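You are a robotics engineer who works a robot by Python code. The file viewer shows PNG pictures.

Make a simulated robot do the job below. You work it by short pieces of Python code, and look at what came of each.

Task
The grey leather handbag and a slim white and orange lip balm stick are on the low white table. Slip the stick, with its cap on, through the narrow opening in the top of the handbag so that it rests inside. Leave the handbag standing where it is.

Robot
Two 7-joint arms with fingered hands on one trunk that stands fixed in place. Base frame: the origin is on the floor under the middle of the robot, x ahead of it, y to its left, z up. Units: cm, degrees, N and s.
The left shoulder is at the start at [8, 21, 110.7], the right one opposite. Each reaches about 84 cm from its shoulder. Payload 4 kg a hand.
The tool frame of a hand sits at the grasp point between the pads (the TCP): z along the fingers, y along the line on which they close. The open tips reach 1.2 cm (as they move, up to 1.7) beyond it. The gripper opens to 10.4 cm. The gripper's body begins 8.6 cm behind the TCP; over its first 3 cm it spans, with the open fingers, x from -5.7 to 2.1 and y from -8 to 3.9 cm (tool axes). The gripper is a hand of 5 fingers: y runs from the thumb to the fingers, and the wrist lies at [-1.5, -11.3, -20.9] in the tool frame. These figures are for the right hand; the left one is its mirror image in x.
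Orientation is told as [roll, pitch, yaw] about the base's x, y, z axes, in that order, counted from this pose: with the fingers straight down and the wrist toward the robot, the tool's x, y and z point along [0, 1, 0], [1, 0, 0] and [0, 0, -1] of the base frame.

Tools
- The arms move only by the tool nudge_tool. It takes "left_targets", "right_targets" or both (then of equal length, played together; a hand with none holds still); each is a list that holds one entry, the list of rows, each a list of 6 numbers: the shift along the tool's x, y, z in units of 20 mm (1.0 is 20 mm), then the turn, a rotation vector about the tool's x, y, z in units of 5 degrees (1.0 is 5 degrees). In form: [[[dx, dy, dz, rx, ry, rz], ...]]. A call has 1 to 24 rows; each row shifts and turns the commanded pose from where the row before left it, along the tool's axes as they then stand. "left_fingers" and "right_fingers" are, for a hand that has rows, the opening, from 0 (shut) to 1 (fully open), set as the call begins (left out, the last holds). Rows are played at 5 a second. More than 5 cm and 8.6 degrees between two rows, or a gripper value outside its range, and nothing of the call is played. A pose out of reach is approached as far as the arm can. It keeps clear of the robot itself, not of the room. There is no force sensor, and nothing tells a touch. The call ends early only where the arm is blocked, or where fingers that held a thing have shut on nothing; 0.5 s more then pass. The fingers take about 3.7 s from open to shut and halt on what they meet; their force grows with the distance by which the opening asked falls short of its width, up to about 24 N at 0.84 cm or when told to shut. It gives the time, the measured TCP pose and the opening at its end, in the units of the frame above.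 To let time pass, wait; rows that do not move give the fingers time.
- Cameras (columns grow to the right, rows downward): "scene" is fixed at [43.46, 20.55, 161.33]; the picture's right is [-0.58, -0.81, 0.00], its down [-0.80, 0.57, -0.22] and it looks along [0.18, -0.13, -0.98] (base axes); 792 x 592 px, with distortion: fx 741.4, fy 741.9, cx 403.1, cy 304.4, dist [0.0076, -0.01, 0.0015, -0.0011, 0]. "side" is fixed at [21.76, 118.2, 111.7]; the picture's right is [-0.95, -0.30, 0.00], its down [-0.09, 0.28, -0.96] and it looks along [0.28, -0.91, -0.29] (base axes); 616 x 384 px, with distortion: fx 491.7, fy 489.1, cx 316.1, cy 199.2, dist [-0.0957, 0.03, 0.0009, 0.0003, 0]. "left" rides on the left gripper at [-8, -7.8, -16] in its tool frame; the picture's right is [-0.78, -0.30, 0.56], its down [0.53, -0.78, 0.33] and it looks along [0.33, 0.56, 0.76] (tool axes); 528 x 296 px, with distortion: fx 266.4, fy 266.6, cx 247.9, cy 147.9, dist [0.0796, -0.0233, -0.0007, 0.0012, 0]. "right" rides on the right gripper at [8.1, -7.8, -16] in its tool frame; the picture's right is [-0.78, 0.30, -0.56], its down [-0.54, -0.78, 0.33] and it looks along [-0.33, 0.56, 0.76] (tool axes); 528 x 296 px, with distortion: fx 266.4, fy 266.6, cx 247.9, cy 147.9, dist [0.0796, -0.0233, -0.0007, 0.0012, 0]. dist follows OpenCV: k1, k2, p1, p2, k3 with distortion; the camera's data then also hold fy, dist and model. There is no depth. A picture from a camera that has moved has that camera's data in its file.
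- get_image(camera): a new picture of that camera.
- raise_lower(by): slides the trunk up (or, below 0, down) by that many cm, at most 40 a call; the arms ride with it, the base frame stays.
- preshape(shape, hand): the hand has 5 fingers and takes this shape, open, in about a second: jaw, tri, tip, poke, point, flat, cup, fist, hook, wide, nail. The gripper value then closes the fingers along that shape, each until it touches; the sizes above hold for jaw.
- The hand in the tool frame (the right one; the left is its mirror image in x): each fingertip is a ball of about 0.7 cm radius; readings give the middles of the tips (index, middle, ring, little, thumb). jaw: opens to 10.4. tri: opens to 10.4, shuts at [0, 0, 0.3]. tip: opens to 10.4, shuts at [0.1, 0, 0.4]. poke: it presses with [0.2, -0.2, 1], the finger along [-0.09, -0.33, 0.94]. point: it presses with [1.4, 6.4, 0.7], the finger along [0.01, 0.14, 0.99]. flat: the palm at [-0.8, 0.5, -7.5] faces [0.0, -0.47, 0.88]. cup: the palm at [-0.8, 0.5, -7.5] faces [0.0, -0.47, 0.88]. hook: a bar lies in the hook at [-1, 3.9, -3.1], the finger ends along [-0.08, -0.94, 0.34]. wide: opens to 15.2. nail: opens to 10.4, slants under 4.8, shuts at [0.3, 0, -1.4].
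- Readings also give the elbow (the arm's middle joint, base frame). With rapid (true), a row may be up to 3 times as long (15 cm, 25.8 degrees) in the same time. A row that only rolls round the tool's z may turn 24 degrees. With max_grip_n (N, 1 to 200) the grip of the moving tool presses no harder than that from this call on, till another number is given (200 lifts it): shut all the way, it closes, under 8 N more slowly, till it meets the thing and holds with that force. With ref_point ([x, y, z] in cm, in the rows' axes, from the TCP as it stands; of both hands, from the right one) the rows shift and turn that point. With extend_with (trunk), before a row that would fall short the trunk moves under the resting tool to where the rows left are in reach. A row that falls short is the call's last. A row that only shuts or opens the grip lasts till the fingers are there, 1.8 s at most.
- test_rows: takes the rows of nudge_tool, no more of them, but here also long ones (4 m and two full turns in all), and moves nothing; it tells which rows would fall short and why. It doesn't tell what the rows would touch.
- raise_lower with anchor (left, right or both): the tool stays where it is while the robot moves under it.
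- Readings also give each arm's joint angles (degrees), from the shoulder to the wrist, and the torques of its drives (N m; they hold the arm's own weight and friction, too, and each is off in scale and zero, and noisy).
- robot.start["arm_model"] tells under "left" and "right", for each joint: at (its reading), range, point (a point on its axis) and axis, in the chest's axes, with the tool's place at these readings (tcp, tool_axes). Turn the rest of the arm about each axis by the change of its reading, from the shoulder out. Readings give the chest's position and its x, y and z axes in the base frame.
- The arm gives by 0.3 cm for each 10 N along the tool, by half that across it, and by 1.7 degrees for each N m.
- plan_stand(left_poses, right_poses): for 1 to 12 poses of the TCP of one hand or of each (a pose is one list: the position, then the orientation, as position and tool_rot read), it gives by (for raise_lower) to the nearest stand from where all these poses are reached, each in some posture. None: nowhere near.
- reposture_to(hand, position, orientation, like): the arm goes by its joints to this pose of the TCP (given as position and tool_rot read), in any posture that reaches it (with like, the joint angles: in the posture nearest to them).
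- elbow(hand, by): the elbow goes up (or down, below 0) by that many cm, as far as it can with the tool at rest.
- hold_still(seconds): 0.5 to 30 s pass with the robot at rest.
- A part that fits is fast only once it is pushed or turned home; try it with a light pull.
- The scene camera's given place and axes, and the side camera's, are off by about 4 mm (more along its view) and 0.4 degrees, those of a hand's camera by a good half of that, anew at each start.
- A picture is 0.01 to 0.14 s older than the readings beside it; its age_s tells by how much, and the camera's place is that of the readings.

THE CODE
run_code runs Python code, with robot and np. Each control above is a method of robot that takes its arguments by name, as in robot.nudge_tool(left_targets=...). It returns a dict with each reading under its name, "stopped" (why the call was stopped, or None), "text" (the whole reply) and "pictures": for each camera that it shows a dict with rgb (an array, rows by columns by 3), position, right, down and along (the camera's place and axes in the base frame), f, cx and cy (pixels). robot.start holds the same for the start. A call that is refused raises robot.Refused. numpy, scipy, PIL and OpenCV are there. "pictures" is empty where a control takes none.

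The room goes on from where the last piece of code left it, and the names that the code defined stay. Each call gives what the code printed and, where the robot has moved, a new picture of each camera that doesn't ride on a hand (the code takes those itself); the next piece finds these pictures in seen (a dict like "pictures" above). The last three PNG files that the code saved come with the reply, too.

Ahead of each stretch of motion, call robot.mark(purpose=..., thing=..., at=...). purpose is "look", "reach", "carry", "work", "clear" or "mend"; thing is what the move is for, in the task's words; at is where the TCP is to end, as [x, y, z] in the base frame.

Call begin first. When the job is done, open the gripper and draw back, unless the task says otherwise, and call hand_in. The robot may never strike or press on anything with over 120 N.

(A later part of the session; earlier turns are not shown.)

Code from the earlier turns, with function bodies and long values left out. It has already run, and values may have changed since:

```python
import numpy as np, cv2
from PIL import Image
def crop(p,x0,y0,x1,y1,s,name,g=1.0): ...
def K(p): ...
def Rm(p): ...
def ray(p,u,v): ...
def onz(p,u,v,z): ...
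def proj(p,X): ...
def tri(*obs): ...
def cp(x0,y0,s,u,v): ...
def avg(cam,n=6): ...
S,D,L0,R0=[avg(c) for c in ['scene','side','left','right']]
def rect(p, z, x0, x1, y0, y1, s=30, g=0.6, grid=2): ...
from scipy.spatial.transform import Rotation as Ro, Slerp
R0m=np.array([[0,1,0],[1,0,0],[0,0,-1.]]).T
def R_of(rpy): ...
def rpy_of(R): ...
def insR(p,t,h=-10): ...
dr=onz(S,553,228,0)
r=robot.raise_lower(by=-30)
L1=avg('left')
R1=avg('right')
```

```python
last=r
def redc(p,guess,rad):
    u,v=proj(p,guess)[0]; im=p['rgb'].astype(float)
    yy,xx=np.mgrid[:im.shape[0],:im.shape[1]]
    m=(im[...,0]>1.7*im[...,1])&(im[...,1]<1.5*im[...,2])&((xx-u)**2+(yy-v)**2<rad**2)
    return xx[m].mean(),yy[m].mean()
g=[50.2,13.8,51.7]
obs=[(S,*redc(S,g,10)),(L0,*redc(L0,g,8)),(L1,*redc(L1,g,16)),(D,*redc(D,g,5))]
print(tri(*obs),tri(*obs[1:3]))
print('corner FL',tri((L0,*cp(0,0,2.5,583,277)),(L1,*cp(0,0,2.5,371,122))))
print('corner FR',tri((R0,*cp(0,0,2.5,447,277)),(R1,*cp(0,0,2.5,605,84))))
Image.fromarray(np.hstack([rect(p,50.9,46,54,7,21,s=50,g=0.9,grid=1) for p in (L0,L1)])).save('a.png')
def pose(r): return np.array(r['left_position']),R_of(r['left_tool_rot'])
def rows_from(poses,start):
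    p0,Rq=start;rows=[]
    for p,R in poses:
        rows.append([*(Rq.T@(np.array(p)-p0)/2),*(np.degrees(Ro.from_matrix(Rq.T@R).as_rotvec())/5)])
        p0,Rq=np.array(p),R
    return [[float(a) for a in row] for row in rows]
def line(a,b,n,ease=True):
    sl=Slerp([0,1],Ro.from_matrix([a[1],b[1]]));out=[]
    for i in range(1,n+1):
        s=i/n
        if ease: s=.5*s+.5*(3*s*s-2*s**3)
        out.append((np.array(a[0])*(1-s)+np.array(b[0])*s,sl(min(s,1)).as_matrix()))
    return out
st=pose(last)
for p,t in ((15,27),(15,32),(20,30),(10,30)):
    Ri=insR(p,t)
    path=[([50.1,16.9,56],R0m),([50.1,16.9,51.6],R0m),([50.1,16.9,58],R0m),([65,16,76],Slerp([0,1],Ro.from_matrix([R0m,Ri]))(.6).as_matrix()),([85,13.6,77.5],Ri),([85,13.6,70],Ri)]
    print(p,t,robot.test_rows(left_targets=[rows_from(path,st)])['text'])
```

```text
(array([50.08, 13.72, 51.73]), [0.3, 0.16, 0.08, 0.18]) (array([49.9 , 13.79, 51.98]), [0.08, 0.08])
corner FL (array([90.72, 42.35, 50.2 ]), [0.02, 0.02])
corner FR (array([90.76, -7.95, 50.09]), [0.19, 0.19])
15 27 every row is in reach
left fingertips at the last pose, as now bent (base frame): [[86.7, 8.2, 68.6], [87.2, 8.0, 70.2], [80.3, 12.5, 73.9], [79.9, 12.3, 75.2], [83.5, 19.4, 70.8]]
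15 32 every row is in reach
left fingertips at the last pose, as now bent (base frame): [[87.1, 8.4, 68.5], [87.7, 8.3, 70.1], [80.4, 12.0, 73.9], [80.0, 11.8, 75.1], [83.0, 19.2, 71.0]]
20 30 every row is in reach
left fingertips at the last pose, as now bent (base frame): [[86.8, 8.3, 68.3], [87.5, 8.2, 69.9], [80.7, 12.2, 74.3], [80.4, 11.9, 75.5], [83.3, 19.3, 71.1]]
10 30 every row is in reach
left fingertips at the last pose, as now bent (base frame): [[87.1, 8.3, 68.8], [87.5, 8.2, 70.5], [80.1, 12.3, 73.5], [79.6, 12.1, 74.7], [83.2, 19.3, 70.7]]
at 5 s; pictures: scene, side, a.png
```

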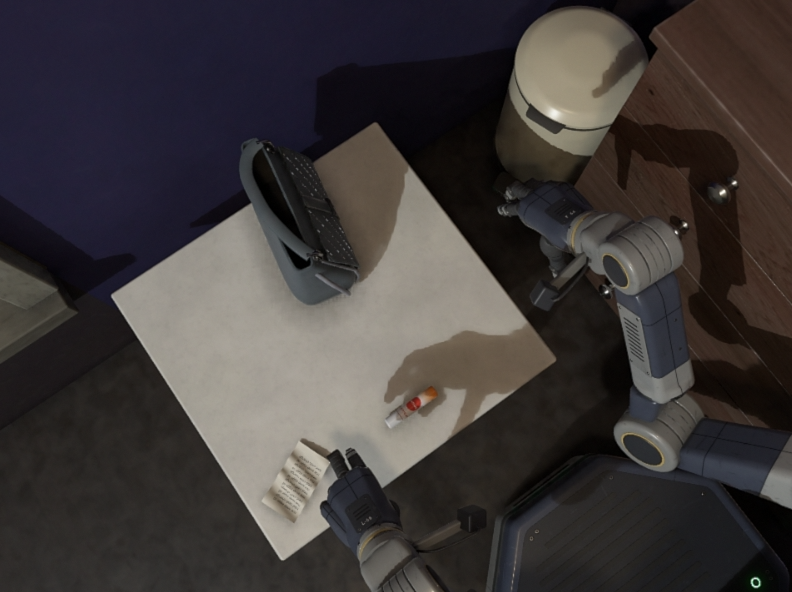

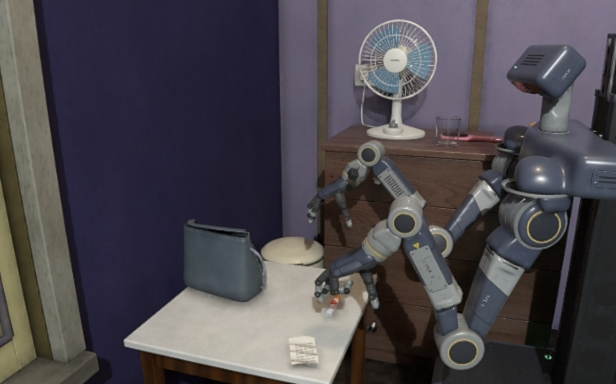

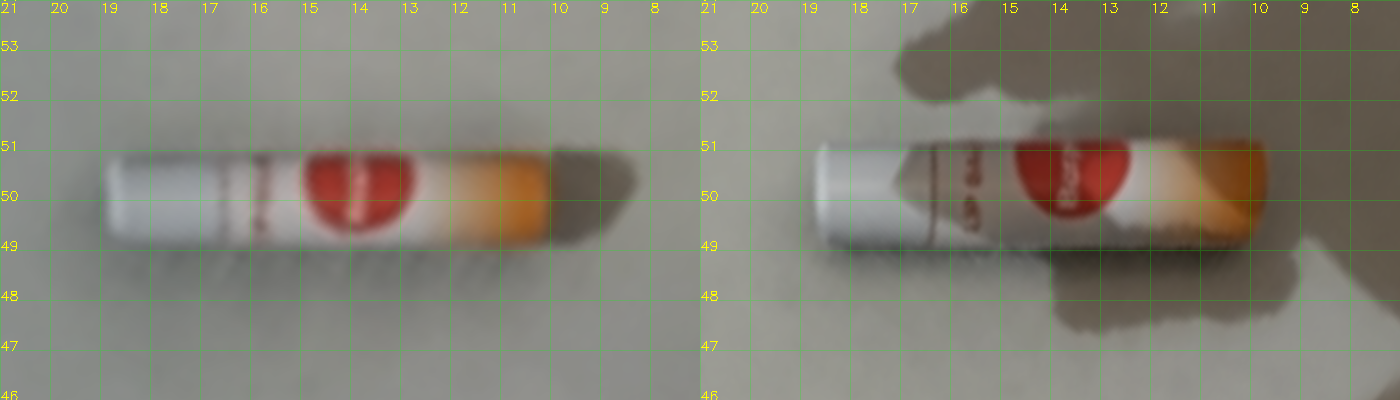

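```python
cmd=(np.array(last['left_position']),R_of(last['left_tool_rot']))
def go(poses,**kw):
    global cmd,last
    r=robot.nudge_tool(left_targets=[rows_from(poses,cmd)],**kw)
    last=r; cmd=(np.array(poses[-1][0],float),poses[-1][1])
    print('stopped',r['stopped'],'| aim',cmd[0].round(2),rpy_of(cmd[1]).round(1))
    for k in ('clock','left_position','left_tool_rot','left_finger_gap','left_fingertips','left_joint angles','left_joint torques','left_elbow','chest position'): print(k,r[k])
    return r
robot.mark(purpose='reach',thing='lip balm stick',at=[50.05,16.7,51.7])
go(line(cmd,([50.05,16.7,55.0],R0m),11),left_fingers=0.35)
L2=avg('left')
crop(L2,0,0,528,296,2.5,'a.png',0.8)
Image.fromarray(np.hstack([rect(p,51.0,46,54,7,21,s=50,g=0.9,grid=1) for p in (L1,L2)])).save('b.png')
```

```text
stopped None | aim [50.05 16.7  55.  ] [0. 0. 0.]
clock 8.3
left_position [50.04, 16.77, 55.1]
left_tool_rot [-0.1, 0.1, 0.0]
left_finger_gap 3.66
left_fingertips [[-0.92, 2.55, 0.38], [0.97, 2.51, 0.4], [2.52, -0.65, -5.59], [3.64, -0.82, -6.21], [0.05, -2.56, 0.34]]
left_joint angles [4.8, 26.8, -12.1, 110.2, 0.8, -99.7, 8.2]
left_joint torques [-0.11, 5.55, -0.07, 4.99, -0.12, 0.86, 0.03]
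left_elbow [19.69, 22.37, 53.18]
chest position [0.33, 0.05, 80.7]
at 8 s; pictures: scene, side, a.png, b.png
```

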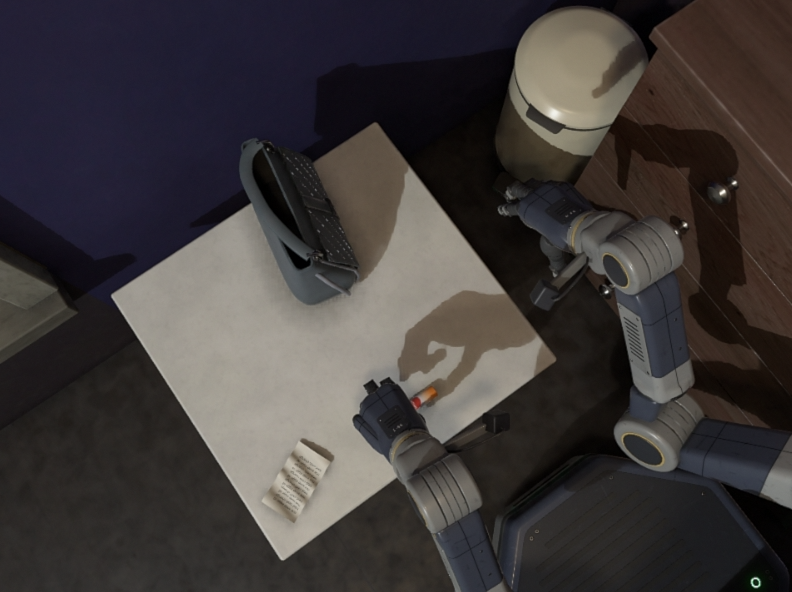

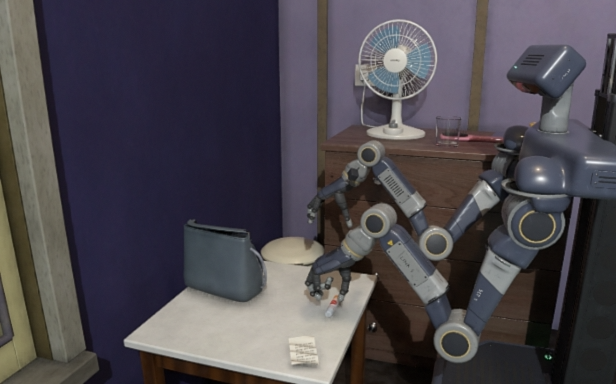

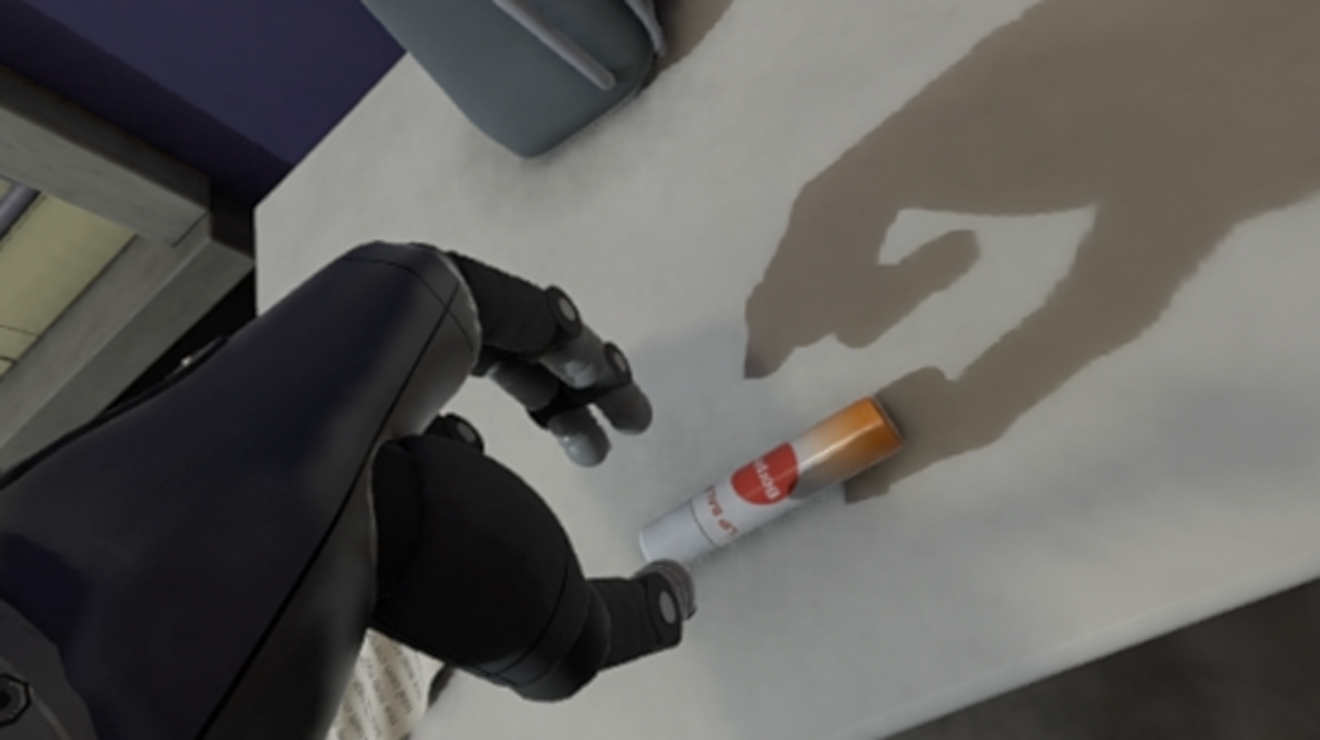

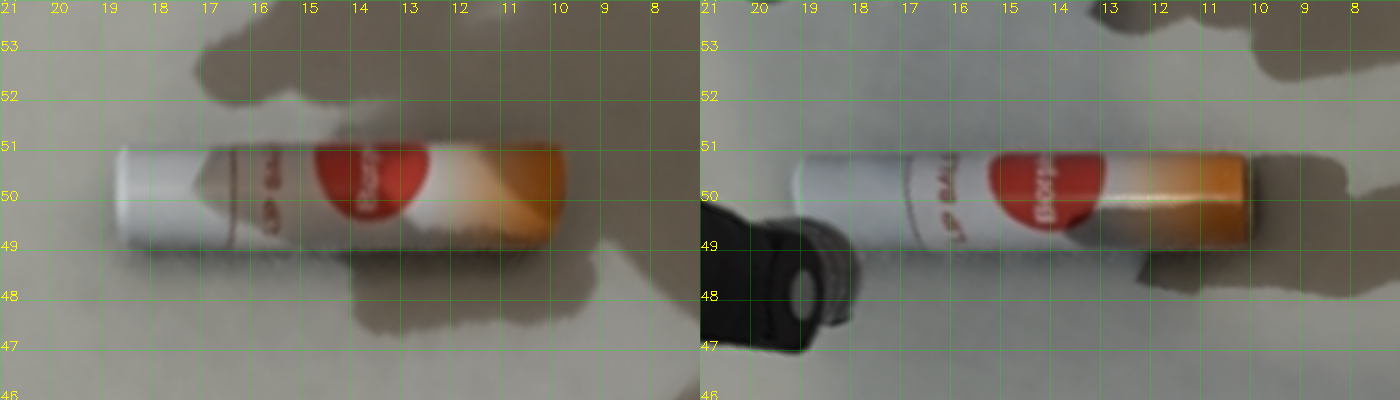

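```python
def tips(r):
    p,R=pose(r); return p+np.array(r['left_fingertips'])@R.T
def overlay(p,box,s,name,balls=(),lines=(),g=0.7):
    x0,y0,x1,y1=box
    im=cv2.resize((255*(p['rgb'][y0:y1,x0:x1]/255.)**g).astype(np.uint8),None,fx=s,fy=s,interpolation=cv2.INTER_CUBIC)
    f=lambda X:((proj(p,X)-[x0,y0]+.5)*s-.5)
    for X,rad in balls:
        c=f(X)[0];d=(np.array(X)-p['position'])@p['along']
        cv2.circle(im,tuple(int(round(a)) for a in c),int(rad*p['f']/d*s),(0,255,0),1)
    for Ls in lines: cv2.polylines(im,[f(Ls).round().astype(np.int32)],False,(255,255,0),1)
    Image.fromarray(im).save(name)
overlay(L2,(200,100,380,280),5,'b.png',[(t,.7) for t in tips(last)[[0,1,4]]])
go(line(cmd,([50.0,16.65,51.27],R0m),6))
go([cmd],left_fingers=0.0,max_grip_n=8)
L3=avg('left')
overlay(L3,(200,100,380,280),5,'a.png',[(t,.7) for t in tips(last)[[0,1,4]]])
```

```text
stopped None | aim [50.   16.65 51.27] [0. 0. 0.]
clock 10.0
left_position [50.09, 16.74, 51.43]
left_tool_rot [-0.1, 0.1, 0.0]
left_finger_gap 3.66
left_fingertips [[-0.92, 2.55, 0.38], [0.97, 2.51, 0.4], [2.52, -0.65, -5.59], [3.64, -0.82, -6.21], [0.05, -2.56, 0.34]]
left_joint angles [5.2, 21.0, -12.4, 108.7, -0.3, -92.5, 7.9]
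left_joint torques [-0.14, 5.09, -0.43, 5.49, -0.18, 0.87, 0.05]
left_elbow [16.61, 22.5, 52.11]
chest position [0.32, 0.05, 80.7]
stopped None | aim [50.   16.65 51.27] [0. 0. 0.]
clock 12.1
left_position [49.97, 16.61, 51.56]
left_tool_rot [0.0, 0.1, 0.0]
left_finger_gap 1.3
left_fingertips [[-0.89, 1.23, 0.43], [0.9, 1.2, 0.39], [2.41, -0.79, -6.09], [3.58, -0.86, -6.67], [0.01, -1.43, 0.33]]
left_joint angles [5.1, 21.0, -12.5, 108.7, -0.3, -92.5, 7.9]
left_joint torques [0.35, 5.5, -0.1, 4.97, -0.1, 0.86, -0.02]
left_elbow [16.82, 22.15, 51.95]
chest position [0.31, 0.04, 80.7]
at 12 s; pictures: scene, side, b.png, a.png
```

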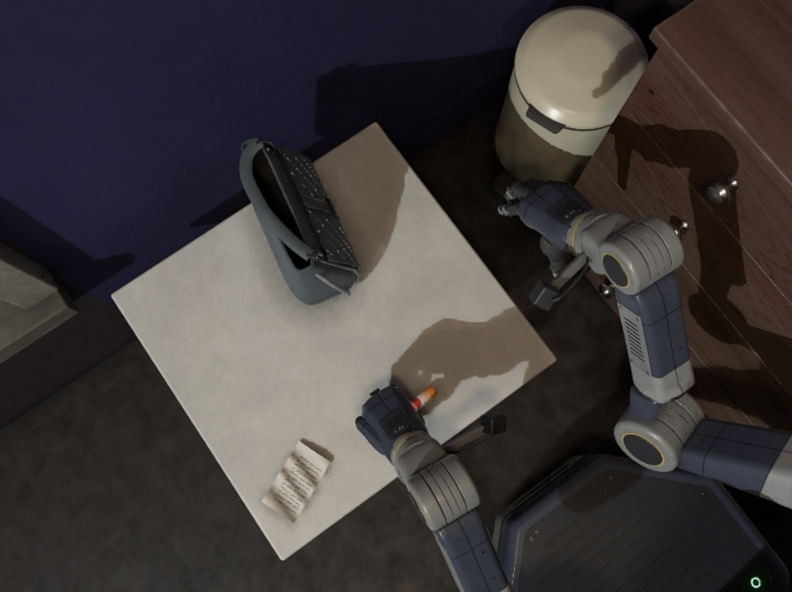

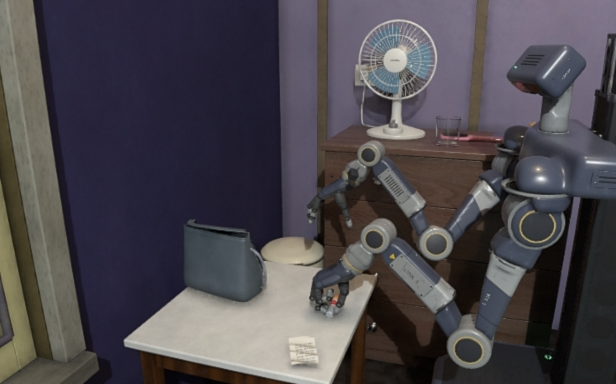

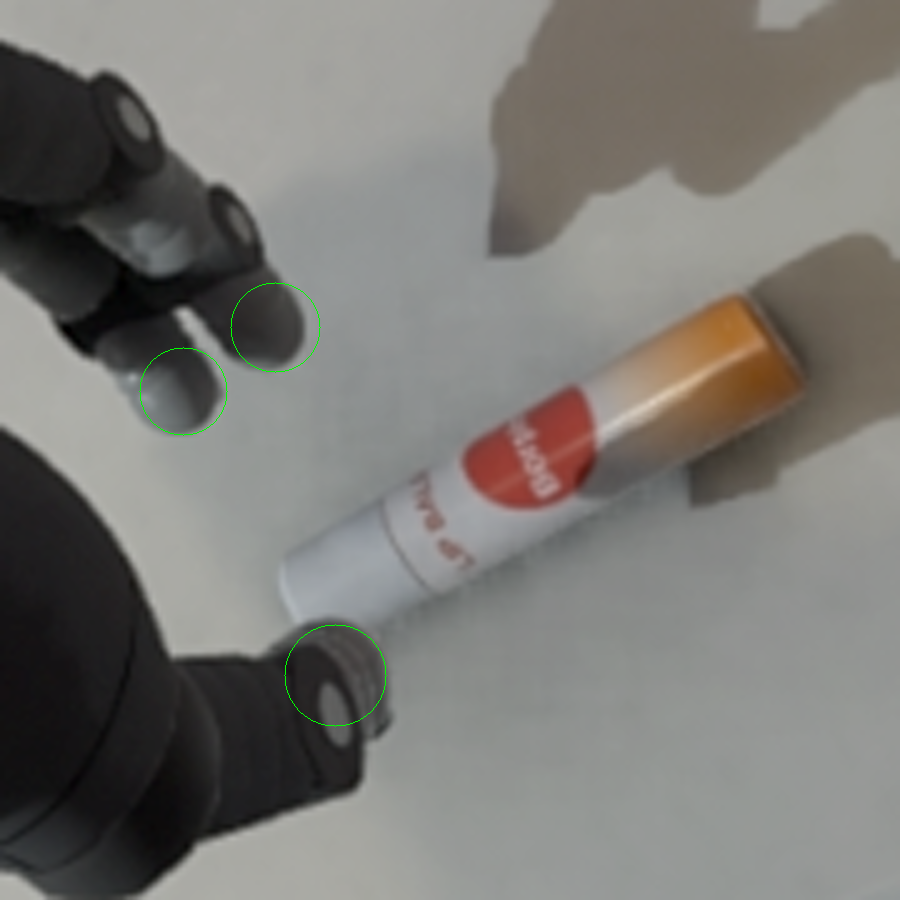

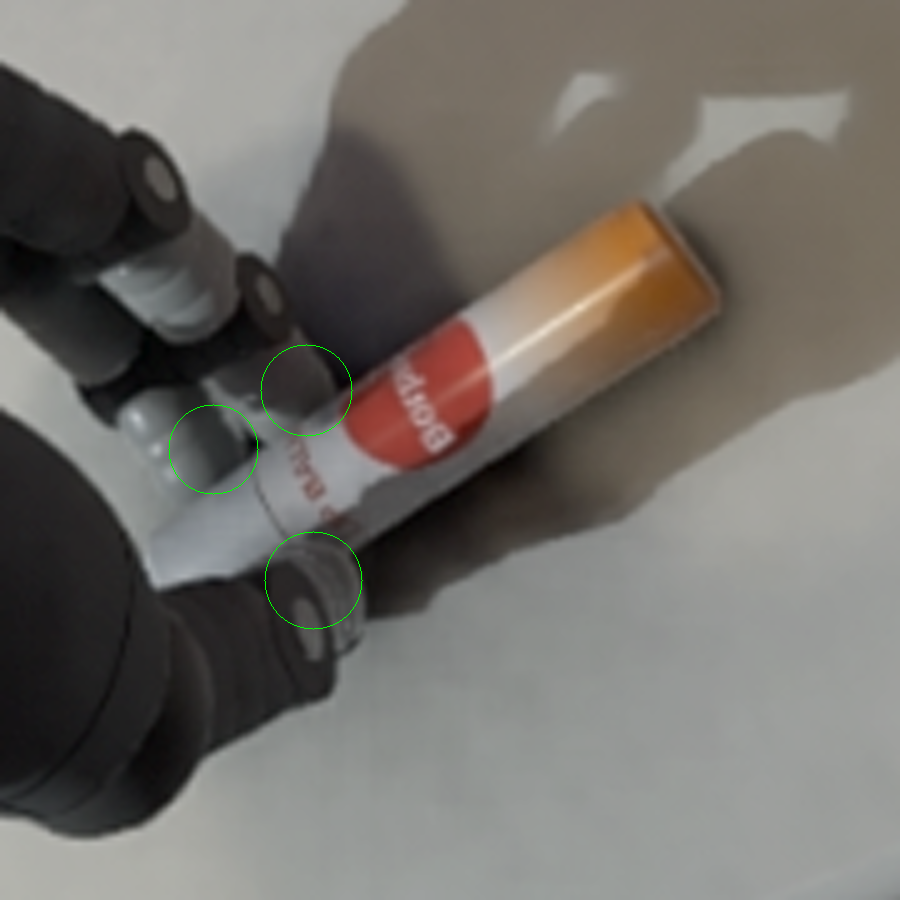

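```python
D3=avg('side',10)
overlay(D3,(300,275,365,330),16,'a.png',[],g=0.9)
overlay(D3,(300,275,365,330),16,'b.png',[(t,.7) for t in tips(last)[[0,1,4]]]+[([50,18.7,51],.88)],g=0.9)
Image.fromarray(np.hstack([rect(p,51.0,46,54,7,21,s=50,g=0.7,grid=1) for p in (L2,L3)])).save('c.png')
print(robot.get_image(camera='left')['text'])
```

```text
taken
at 12 s; pictures: a.png, b.png, c.png
```

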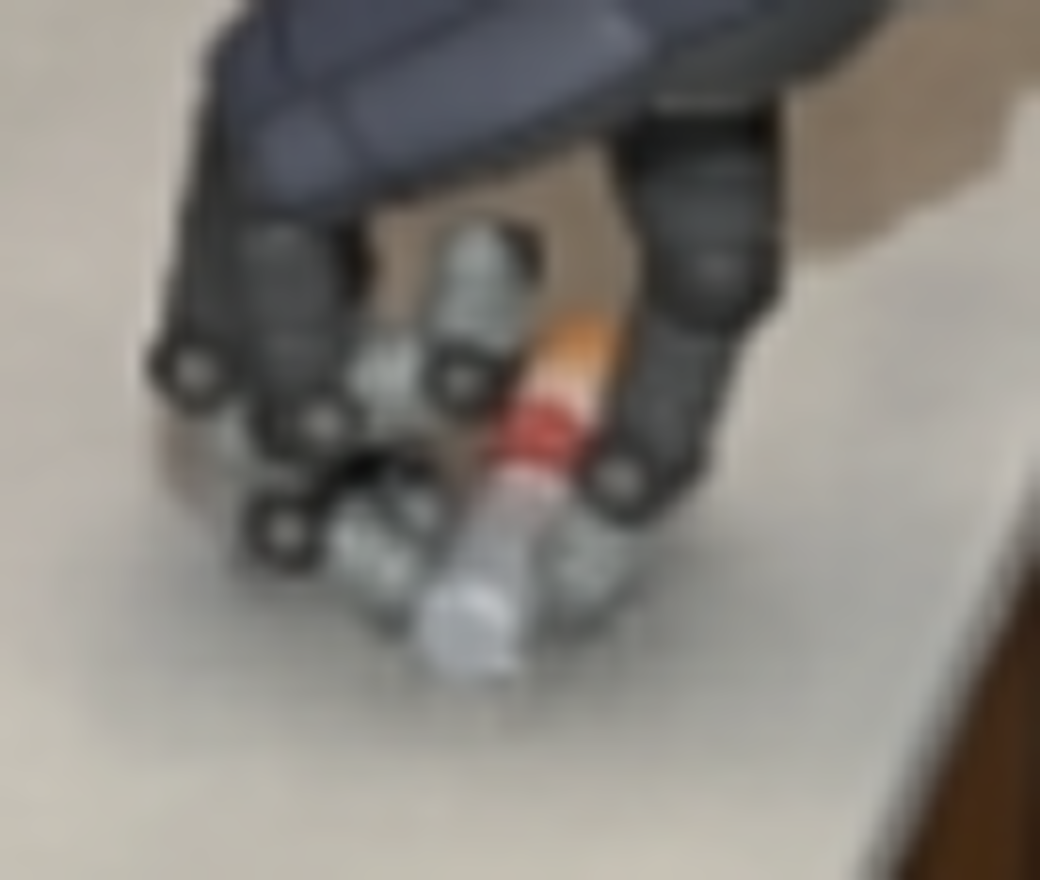

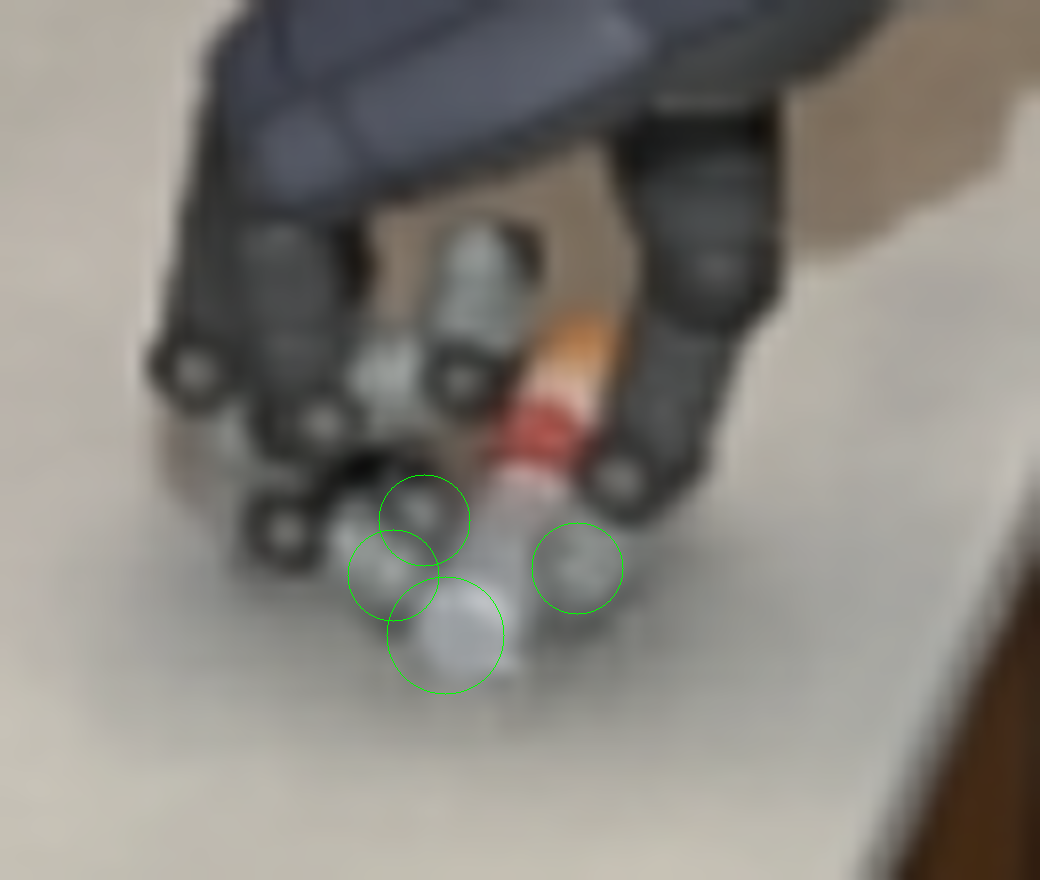

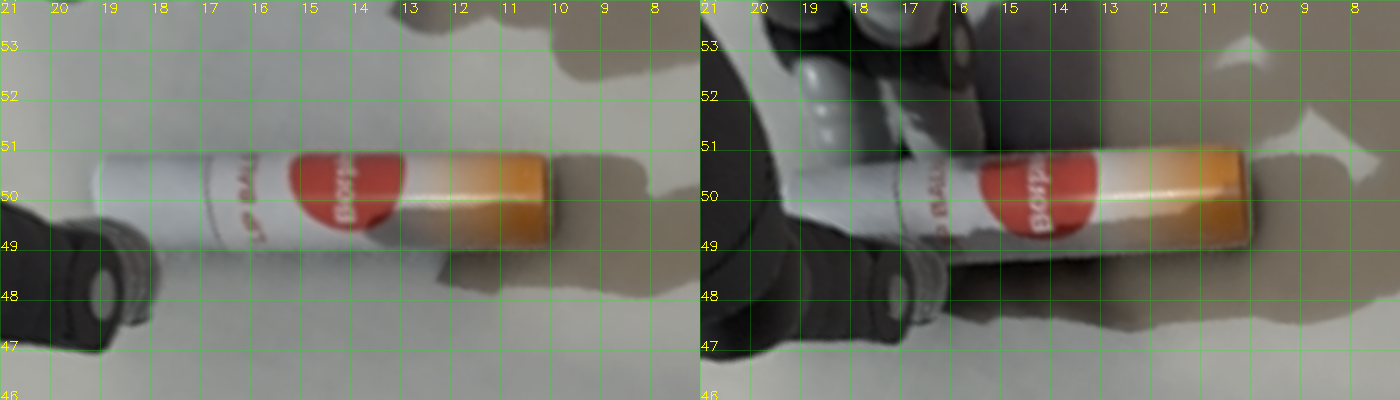

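```python
robot.mark(purpose='carry',thing='lip balm stick',at=[85,13.6,70.2])
go([([50,16.65,51.8],R0m),([50,16.65,52.6],R0m),([50,16.65,53.6],R0m),([50.1,16.65,54.9],R0m),([50.3,16.65,56.2],R0m),([50.6,16.65,57.3],R0m)])
L4=avg('left')
overlay(L4,(200,100,380,280),5,'a.png',[(t,.7) for t in tips(last)[[0,1,4]]])
D4=avg('side',10)
overlay(D4,(295,250,365,320),14,'b.png',[],g=0.9)
S4=avg('scene'); r4=last
```

```text
stopped None | aim [50.6  16.65 57.3 ] [0. 0. 0.]
clock 13.8
left_position [50.56, 16.69, 57.5]
left_tool_rot [-0.1, 0.1, 0.0]
left_finger_gap 1.26
left_fingertips [[-0.89, 1.23, 0.43], [0.95, 1.1, 0.35], [2.52, -0.49, -6.51], [3.76, -0.53, -7.11], [0.01, -1.43, 0.33]]
left_joint angles [4.1, 31.5, -11.4, 109.7, 1.4, -103.9, 8.5]
left_joint torques [0.22, 6.33, -0.14, 4.54, -0.06, 0.96, 0.01]
left_elbow [21.8, 22.35, 53.91]
chest position [0.33, 0.05, 80.7]
at 14 s; pictures: scene, side, a.png, b.png
```

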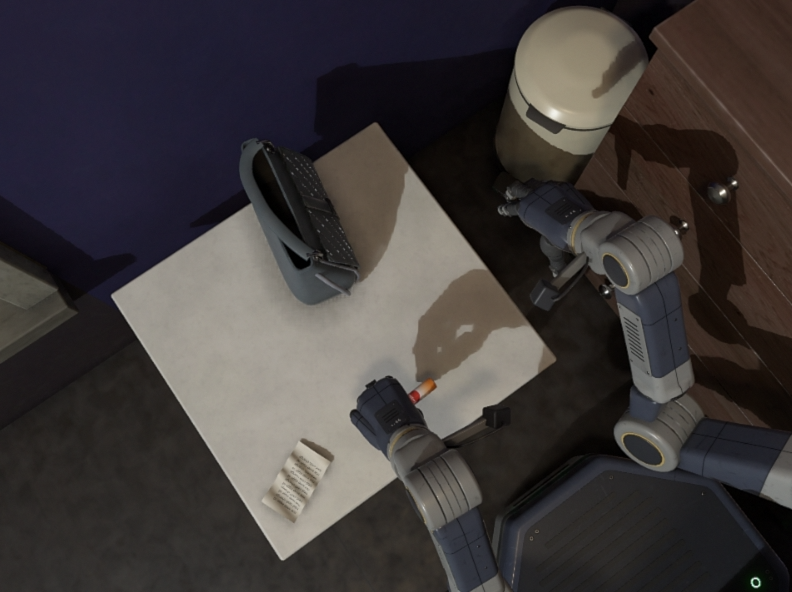

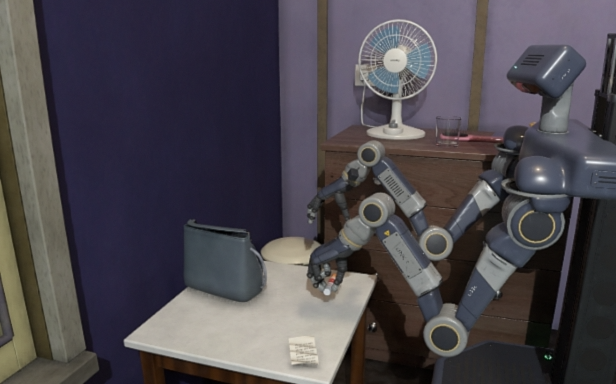

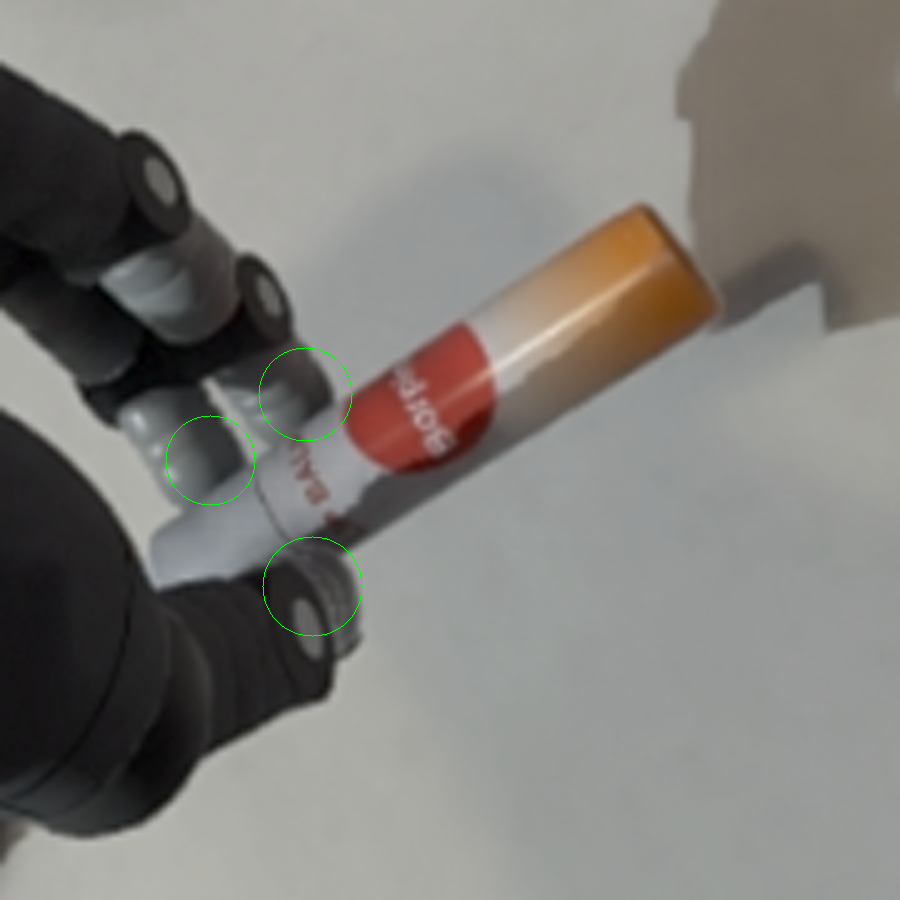

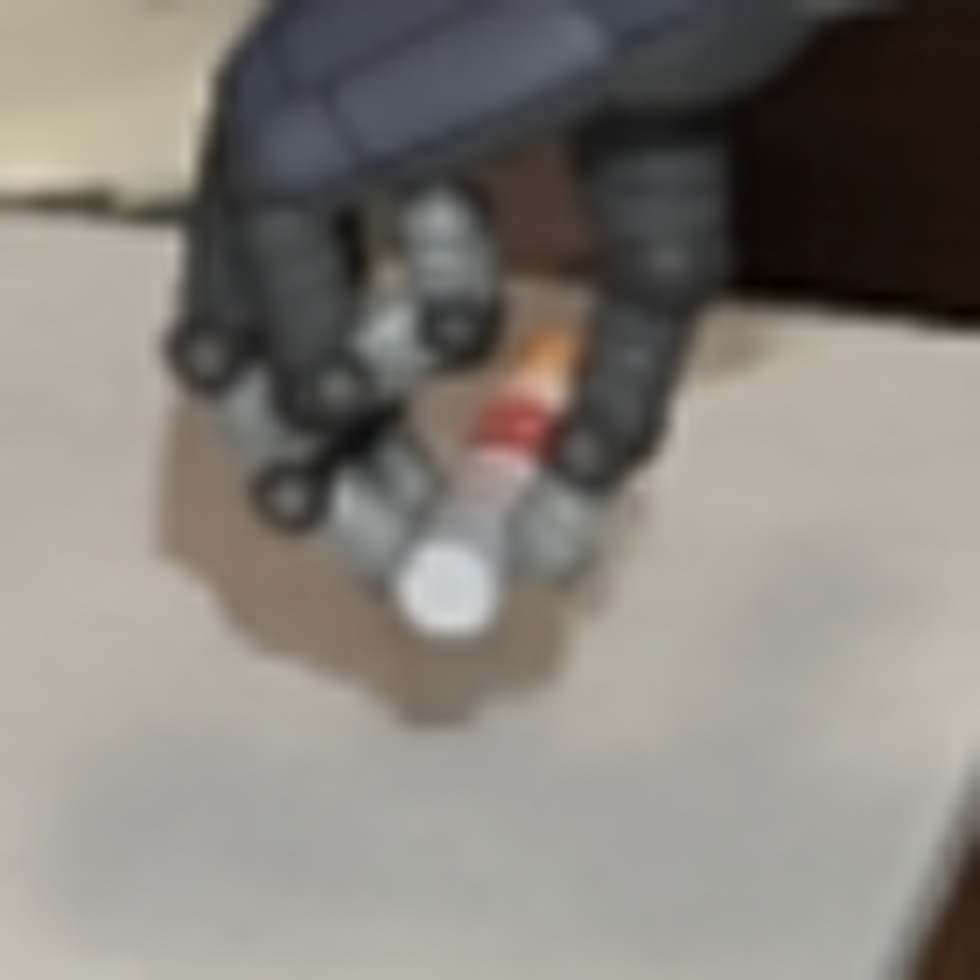

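```python
tipT=np.array([-6.55,0.15,0.55]); capT=np.array([2.1,-0.2,0.5])
def align(tipT,capT):
    a=(capT-tipT)/np.linalg.norm(capT-tipT); ax=np.cross(a,[1,0,0.])
    return Ro.from_rotvec(ax/np.linalg.norm(ax)*np.arcsin(np.linalg.norm(ax))).as_matrix()
Ri=insR(16,28)@align(tipT,capT)
tipW=np.array([83.4,13.9,70.6]); pe=tipW-Ri@tipT; print(pe,rpy_of(Ri))
p0=cmd[0]; c1=np.array([55,16.7,69]); c2=np.array([64,16.5,82])
sl=Slerp([0,1],Ro.from_matrix([R0m,Ri])); path=[];N=24
for i in range(1,N+1):
    s=i/N; s=.4*s+.6*(3*s*s-2*s**3)
    p=(1-s)**3*p0+3*(1-s)**2*s*c1+3*(1-s)*s*s*c2+s**3*pe
    R=sl(min(1,1-(1-s)**1.3)).as_matrix(); path.append((p,R))
    print(p.round(1),'tip',(p+R@tipT).round(1),'cam',(p+R@[-8,-7.8,-16]).round(1),'wrist',(p+R@[1.5,-11.3,-20.9]).round(1))
t=robot.test_rows(left_targets=[rows_from(path,cmd)])['text']; print(t)
ok=all(((p+R@tipT)[0]<67 or (p+R@tipT)[2]>70.3) and (p+R@[-8,-7.8,-16])[2]>70 for p,R in path)
if ok and t.startswith('every'):
    go(path)
    L5=avg('left');D5=avg('side',10);S5=avg('scene');r5=last
    crop(L5,0,0,528,296,2.5,'a.png',0.6)
    crop(D5,170,150,330,310,6,'b.png',0.7)
```

```text
[84.74267071 13.31600434 77.00965556] [ 75.37447536   9.67923953 -73.51121303]
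[50.9 16.7 58. ] tip [50.8 10.1 57.2] cam [42.5  8.4 73.6] wrist [39.2 17.9 78.7]
[51.2 16.7 58.9] tip [51.  10.2 57.9] cam [42.2  8.1 73.9] wrist [39.1 17.5 79.4]
[51.7 16.7 60. ] tip [51.1 10.2 58.6] cam [41.8  7.9 74.4] wrist [39.  17.1 80.1]
[52.2 16.7 61.2] tip [51.4 10.4 59.5] cam [41.5  7.6 74.8] wrist [39.  16.7 81. ]
[52.9 16.6 62.6] tip [51.8 10.5 60.5] cam [41.2  7.5 75.2] wrist [39.  16.3 81.9]
[53.7 16.6 64.1] tip [52.3 10.7 61.6] cam [40.9  7.5 75.7] wrist [39.  16.  82.8]
[54.7 16.6 65.7] tip [53.  11.  62.7] cam [40.8  7.6 76.1] wrist [39.1 15.7 83.7]
[55.7 16.6 67.3] tip [53.8 11.3 63.8] cam [40.9  7.9 76.5] wrist [39.4 15.5 84.6]
[57.  16.5 68.9] tip [54.8 11.7 65. ] cam [41.1  8.3 76.8] wrist [39.8 15.4 85.4]
[58.3 16.4 70.5] tip [56.1 12.1 66.2] cam [41.6  8.8 77.1] wrist [40.4 15.4 86.2]
[59.9 16.3 72. ] tip [57.5 12.4 67.3] cam [42.4  9.5 77.4] wrist [41.3 15.4 86.8]
[61.5 16.2 73.4] tip [59.1 12.8 68.3] cam [43.4 10.2 77.6] wrist [42.3 15.6 87.4]
[63.4 16.  74.7] tip [61.  13.2 69.2] cam [44.7 11.1 77.7] wrist [43.5 15.8 87.8]
[65.3 15.9 75.7] tip [63.  13.5 70.1] cam [46.3 11.9 77.8] wrist [45.  16.1 88.1]
[67.4 15.6 76.6] tip [65.1 13.8 70.7] cam [48.1 12.7 77.7] wrist [46.6 16.4 88.3]
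[69.5 15.4 77.3] tip [67.4 14.  71.2] cam [50.1 13.5 77.6] wrist [48.5 16.6 88.3]
[71.7 15.1 77.8] tip [69.7 14.2 71.6] cam [52.2 14.3 77.4] wrist [50.4 16.9 88.2]
[74.  14.9 78. ] tip [72.1 14.3 71.8] cam [54.5 14.9 77.1] wrist [52.4 17.1 88. ]
[76.1 14.6 78.1] tip [74.4 14.3 71.8] cam [56.7 15.4 76.8] wrist [54.5 17.3 87.6]
[78.3 14.3 78. ] tip [76.6 14.3 71.7] cam [58.9 15.8 76.3] wrist [56.5 17.4 87.2]
[80.2 14.  77.8] tip [78.7 14.2 71.5] cam [60.9 16.1 75.9] wrist [58.4 17.4 86.8]
[82.  13.7 77.6] tip [80.6 14.1 71.2] cam [62.8 16.3 75.4] wrist [60.2 17.4 86.3]
[83.5 13.5 77.3] tip [82.2 14.  70.9] cam [64.4 16.3 75. ] wrist [61.7 17.4 85.9]
[84.7 13.3 77. ] tip [83.4 13.9 70.6] cam [65.6 16.3 74.7] wrist [62.9 17.3 85.5]
every row is in reach
left fingertips at the last pose, as now bent (base frame): [[85.2, 12.3, 76.1], [85.6, 12.3, 77.8], [79.4, 11.4, 81.2], [79.1, 11.3, 82.6], [84.6, 14.8, 77.4]]
stopped None | aim [84.74 13.32 77.01] [ 75.4   9.7 -73.5]
clock 19.1
left_position [84.73, 13.34, 77.1]
left_tool_rot [75.4, 9.7, -73.3]
left_finger_gap 1.07
left_fingertips [[-0.92, 1.22, 0.42], [0.88, 1.1, 0.27], [2.48, -0.37, -6.53], [3.76, -0.53, -7.11], [0.01, -1.43, 0.33]]
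left_joint angles [5.6, 77.7, -28.7, 40.5, 37.8, -40.7, -96.2]
left_joint torques [0.62, 12.51, 1.83, 5.85, 0.32, 1.29, 0.03]
left_elbow [36.48, 24.78, 72.46]
chest position [0.38, 0.09, 80.92]
at 19 s; pictures: scene, side, a.png, b.png
```

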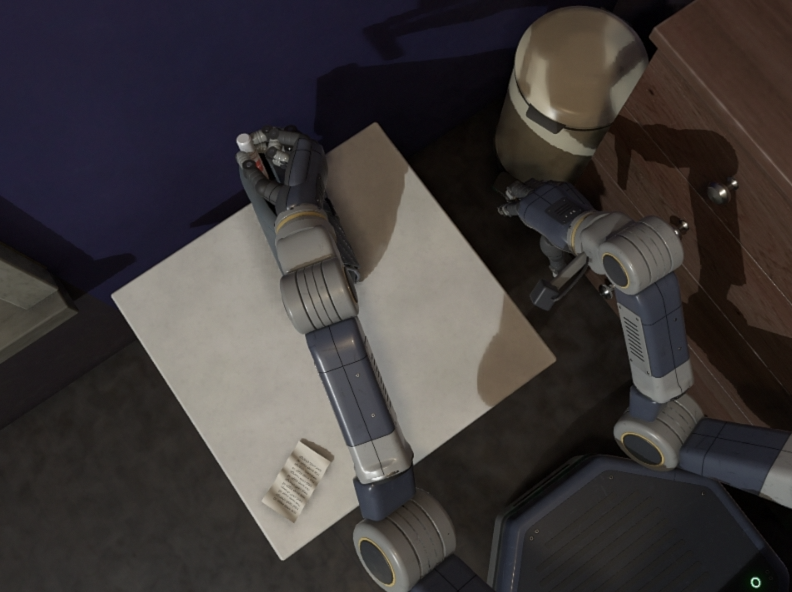

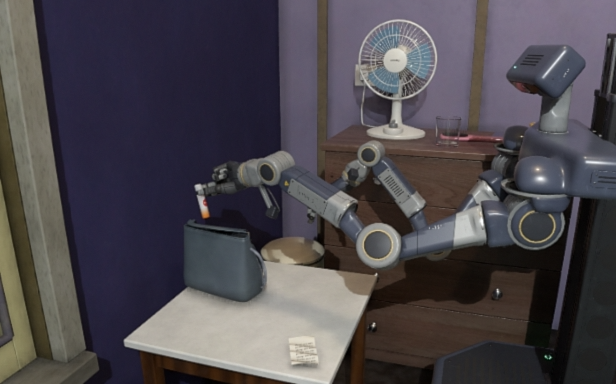

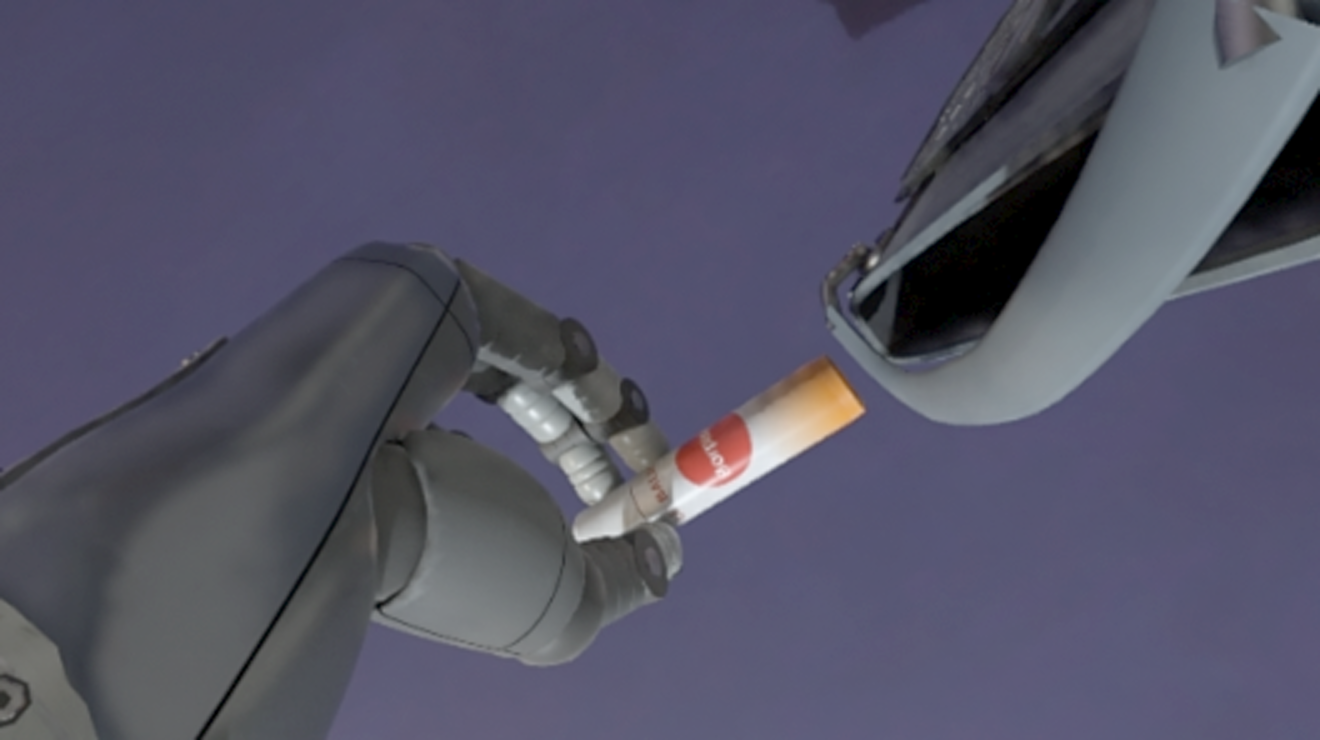

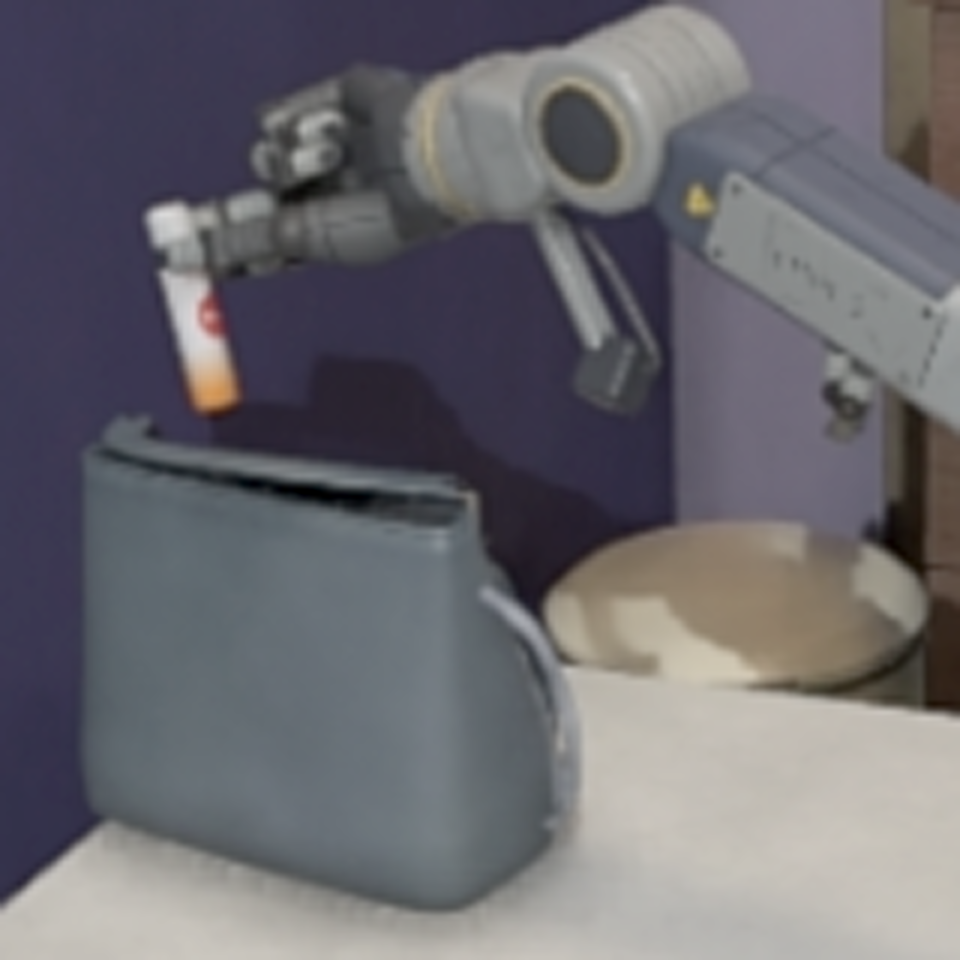

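```python
h=np.radians(-10); sV=np.array([np.cos(h),np.sin(h),0]); nV=np.array([-np.sin(h),np.cos(h),0]); O=np.array([84,13.8,0.])
def vrect(p,s0=0,n0=-6,n1=8,z0=60,z1=80,sc=50,g=0.55):
    ns=np.arange(n1,n0,-1/sc); zs=np.arange(z1,z0,-1/sc); ZZ,NN=np.meshgrid(zs,ns,indexing='ij')
    X=O+s0*sV+NN.reshape(-1,1)*nV+ZZ.reshape(-1,1)*np.array([0,0,1.])
    uv=proj(p,X).reshape(*ZZ.shape,2).astype(np.float32)
    im=cv2.remap((255*(p['rgb']/255.)**g).astype(np.uint8),uv[...,0],uv[...,1],cv2.INTER_CUBIC);ov=im.copy()
    for z in range(z0,z1+1):
        r_=int((z1-z)*sc);cv2.line(ov,(0,r_),(im.shape[1],r_),(0,255,0),1)
        for I in (im,ov):cv2.putText(I,str(z),(0,r_),0,.45,(255,255,0),1)
    for n in range(n0,n1+1):
        c=int((n1-n)*sc);cv2.line(ov,(c,0),(c,im.shape[0]),(0,255,0),1)
        for I in (im,ov):cv2.putText(I,str(n),(c,12),0,.45,(255,255,0),1)
    return cv2.addWeighted(im,.75,ov,.25,0)
def sn(X): X=np.array(X)-O; return np.array([X@sV,X@nV,X[...,2]]).T.round(2)
print('cam',sn(L5['position']),'scene',sn(S['position']))
Image.fromarray(vrect(L5)).save('a.png')
Image.fromarray(np.hstack([rect(p,67.2,71,95,9,19,s=40,grid=1) for p in (S,R0,L5)])).save('b.png')
Image.fromarray(np.hstack([rect(p,68.6,71,95,9,19,s=40,grid=1) for p in (S,R0,L5)])).save('c.png')
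print('tip',tri((L5,*cp(0,0,2.5,844,383)),(D5,*cp(170,150,6,218,405))),'cap',tri((S5,243.5,141),(D5,*cp(170,150,6,167,210))))
p_,R_=pose(last);print(p_+R_@tipT,p_+R_@capT)
```

```text
cam [-18.6   -0.69  74.76] scene [-41.1   -0.39 161.33]
tip (array([83.56, 14.28, 70.71]), [0.02, 0.02]) cap (array([85.74, 13.79, 79.04]), [0.09, 0.09])
[83.38725775 13.92217627 70.69019391] [85.73610619 13.51235875 79.01260106]
at 19 s; pictures: a.png, b.png, c.png
```

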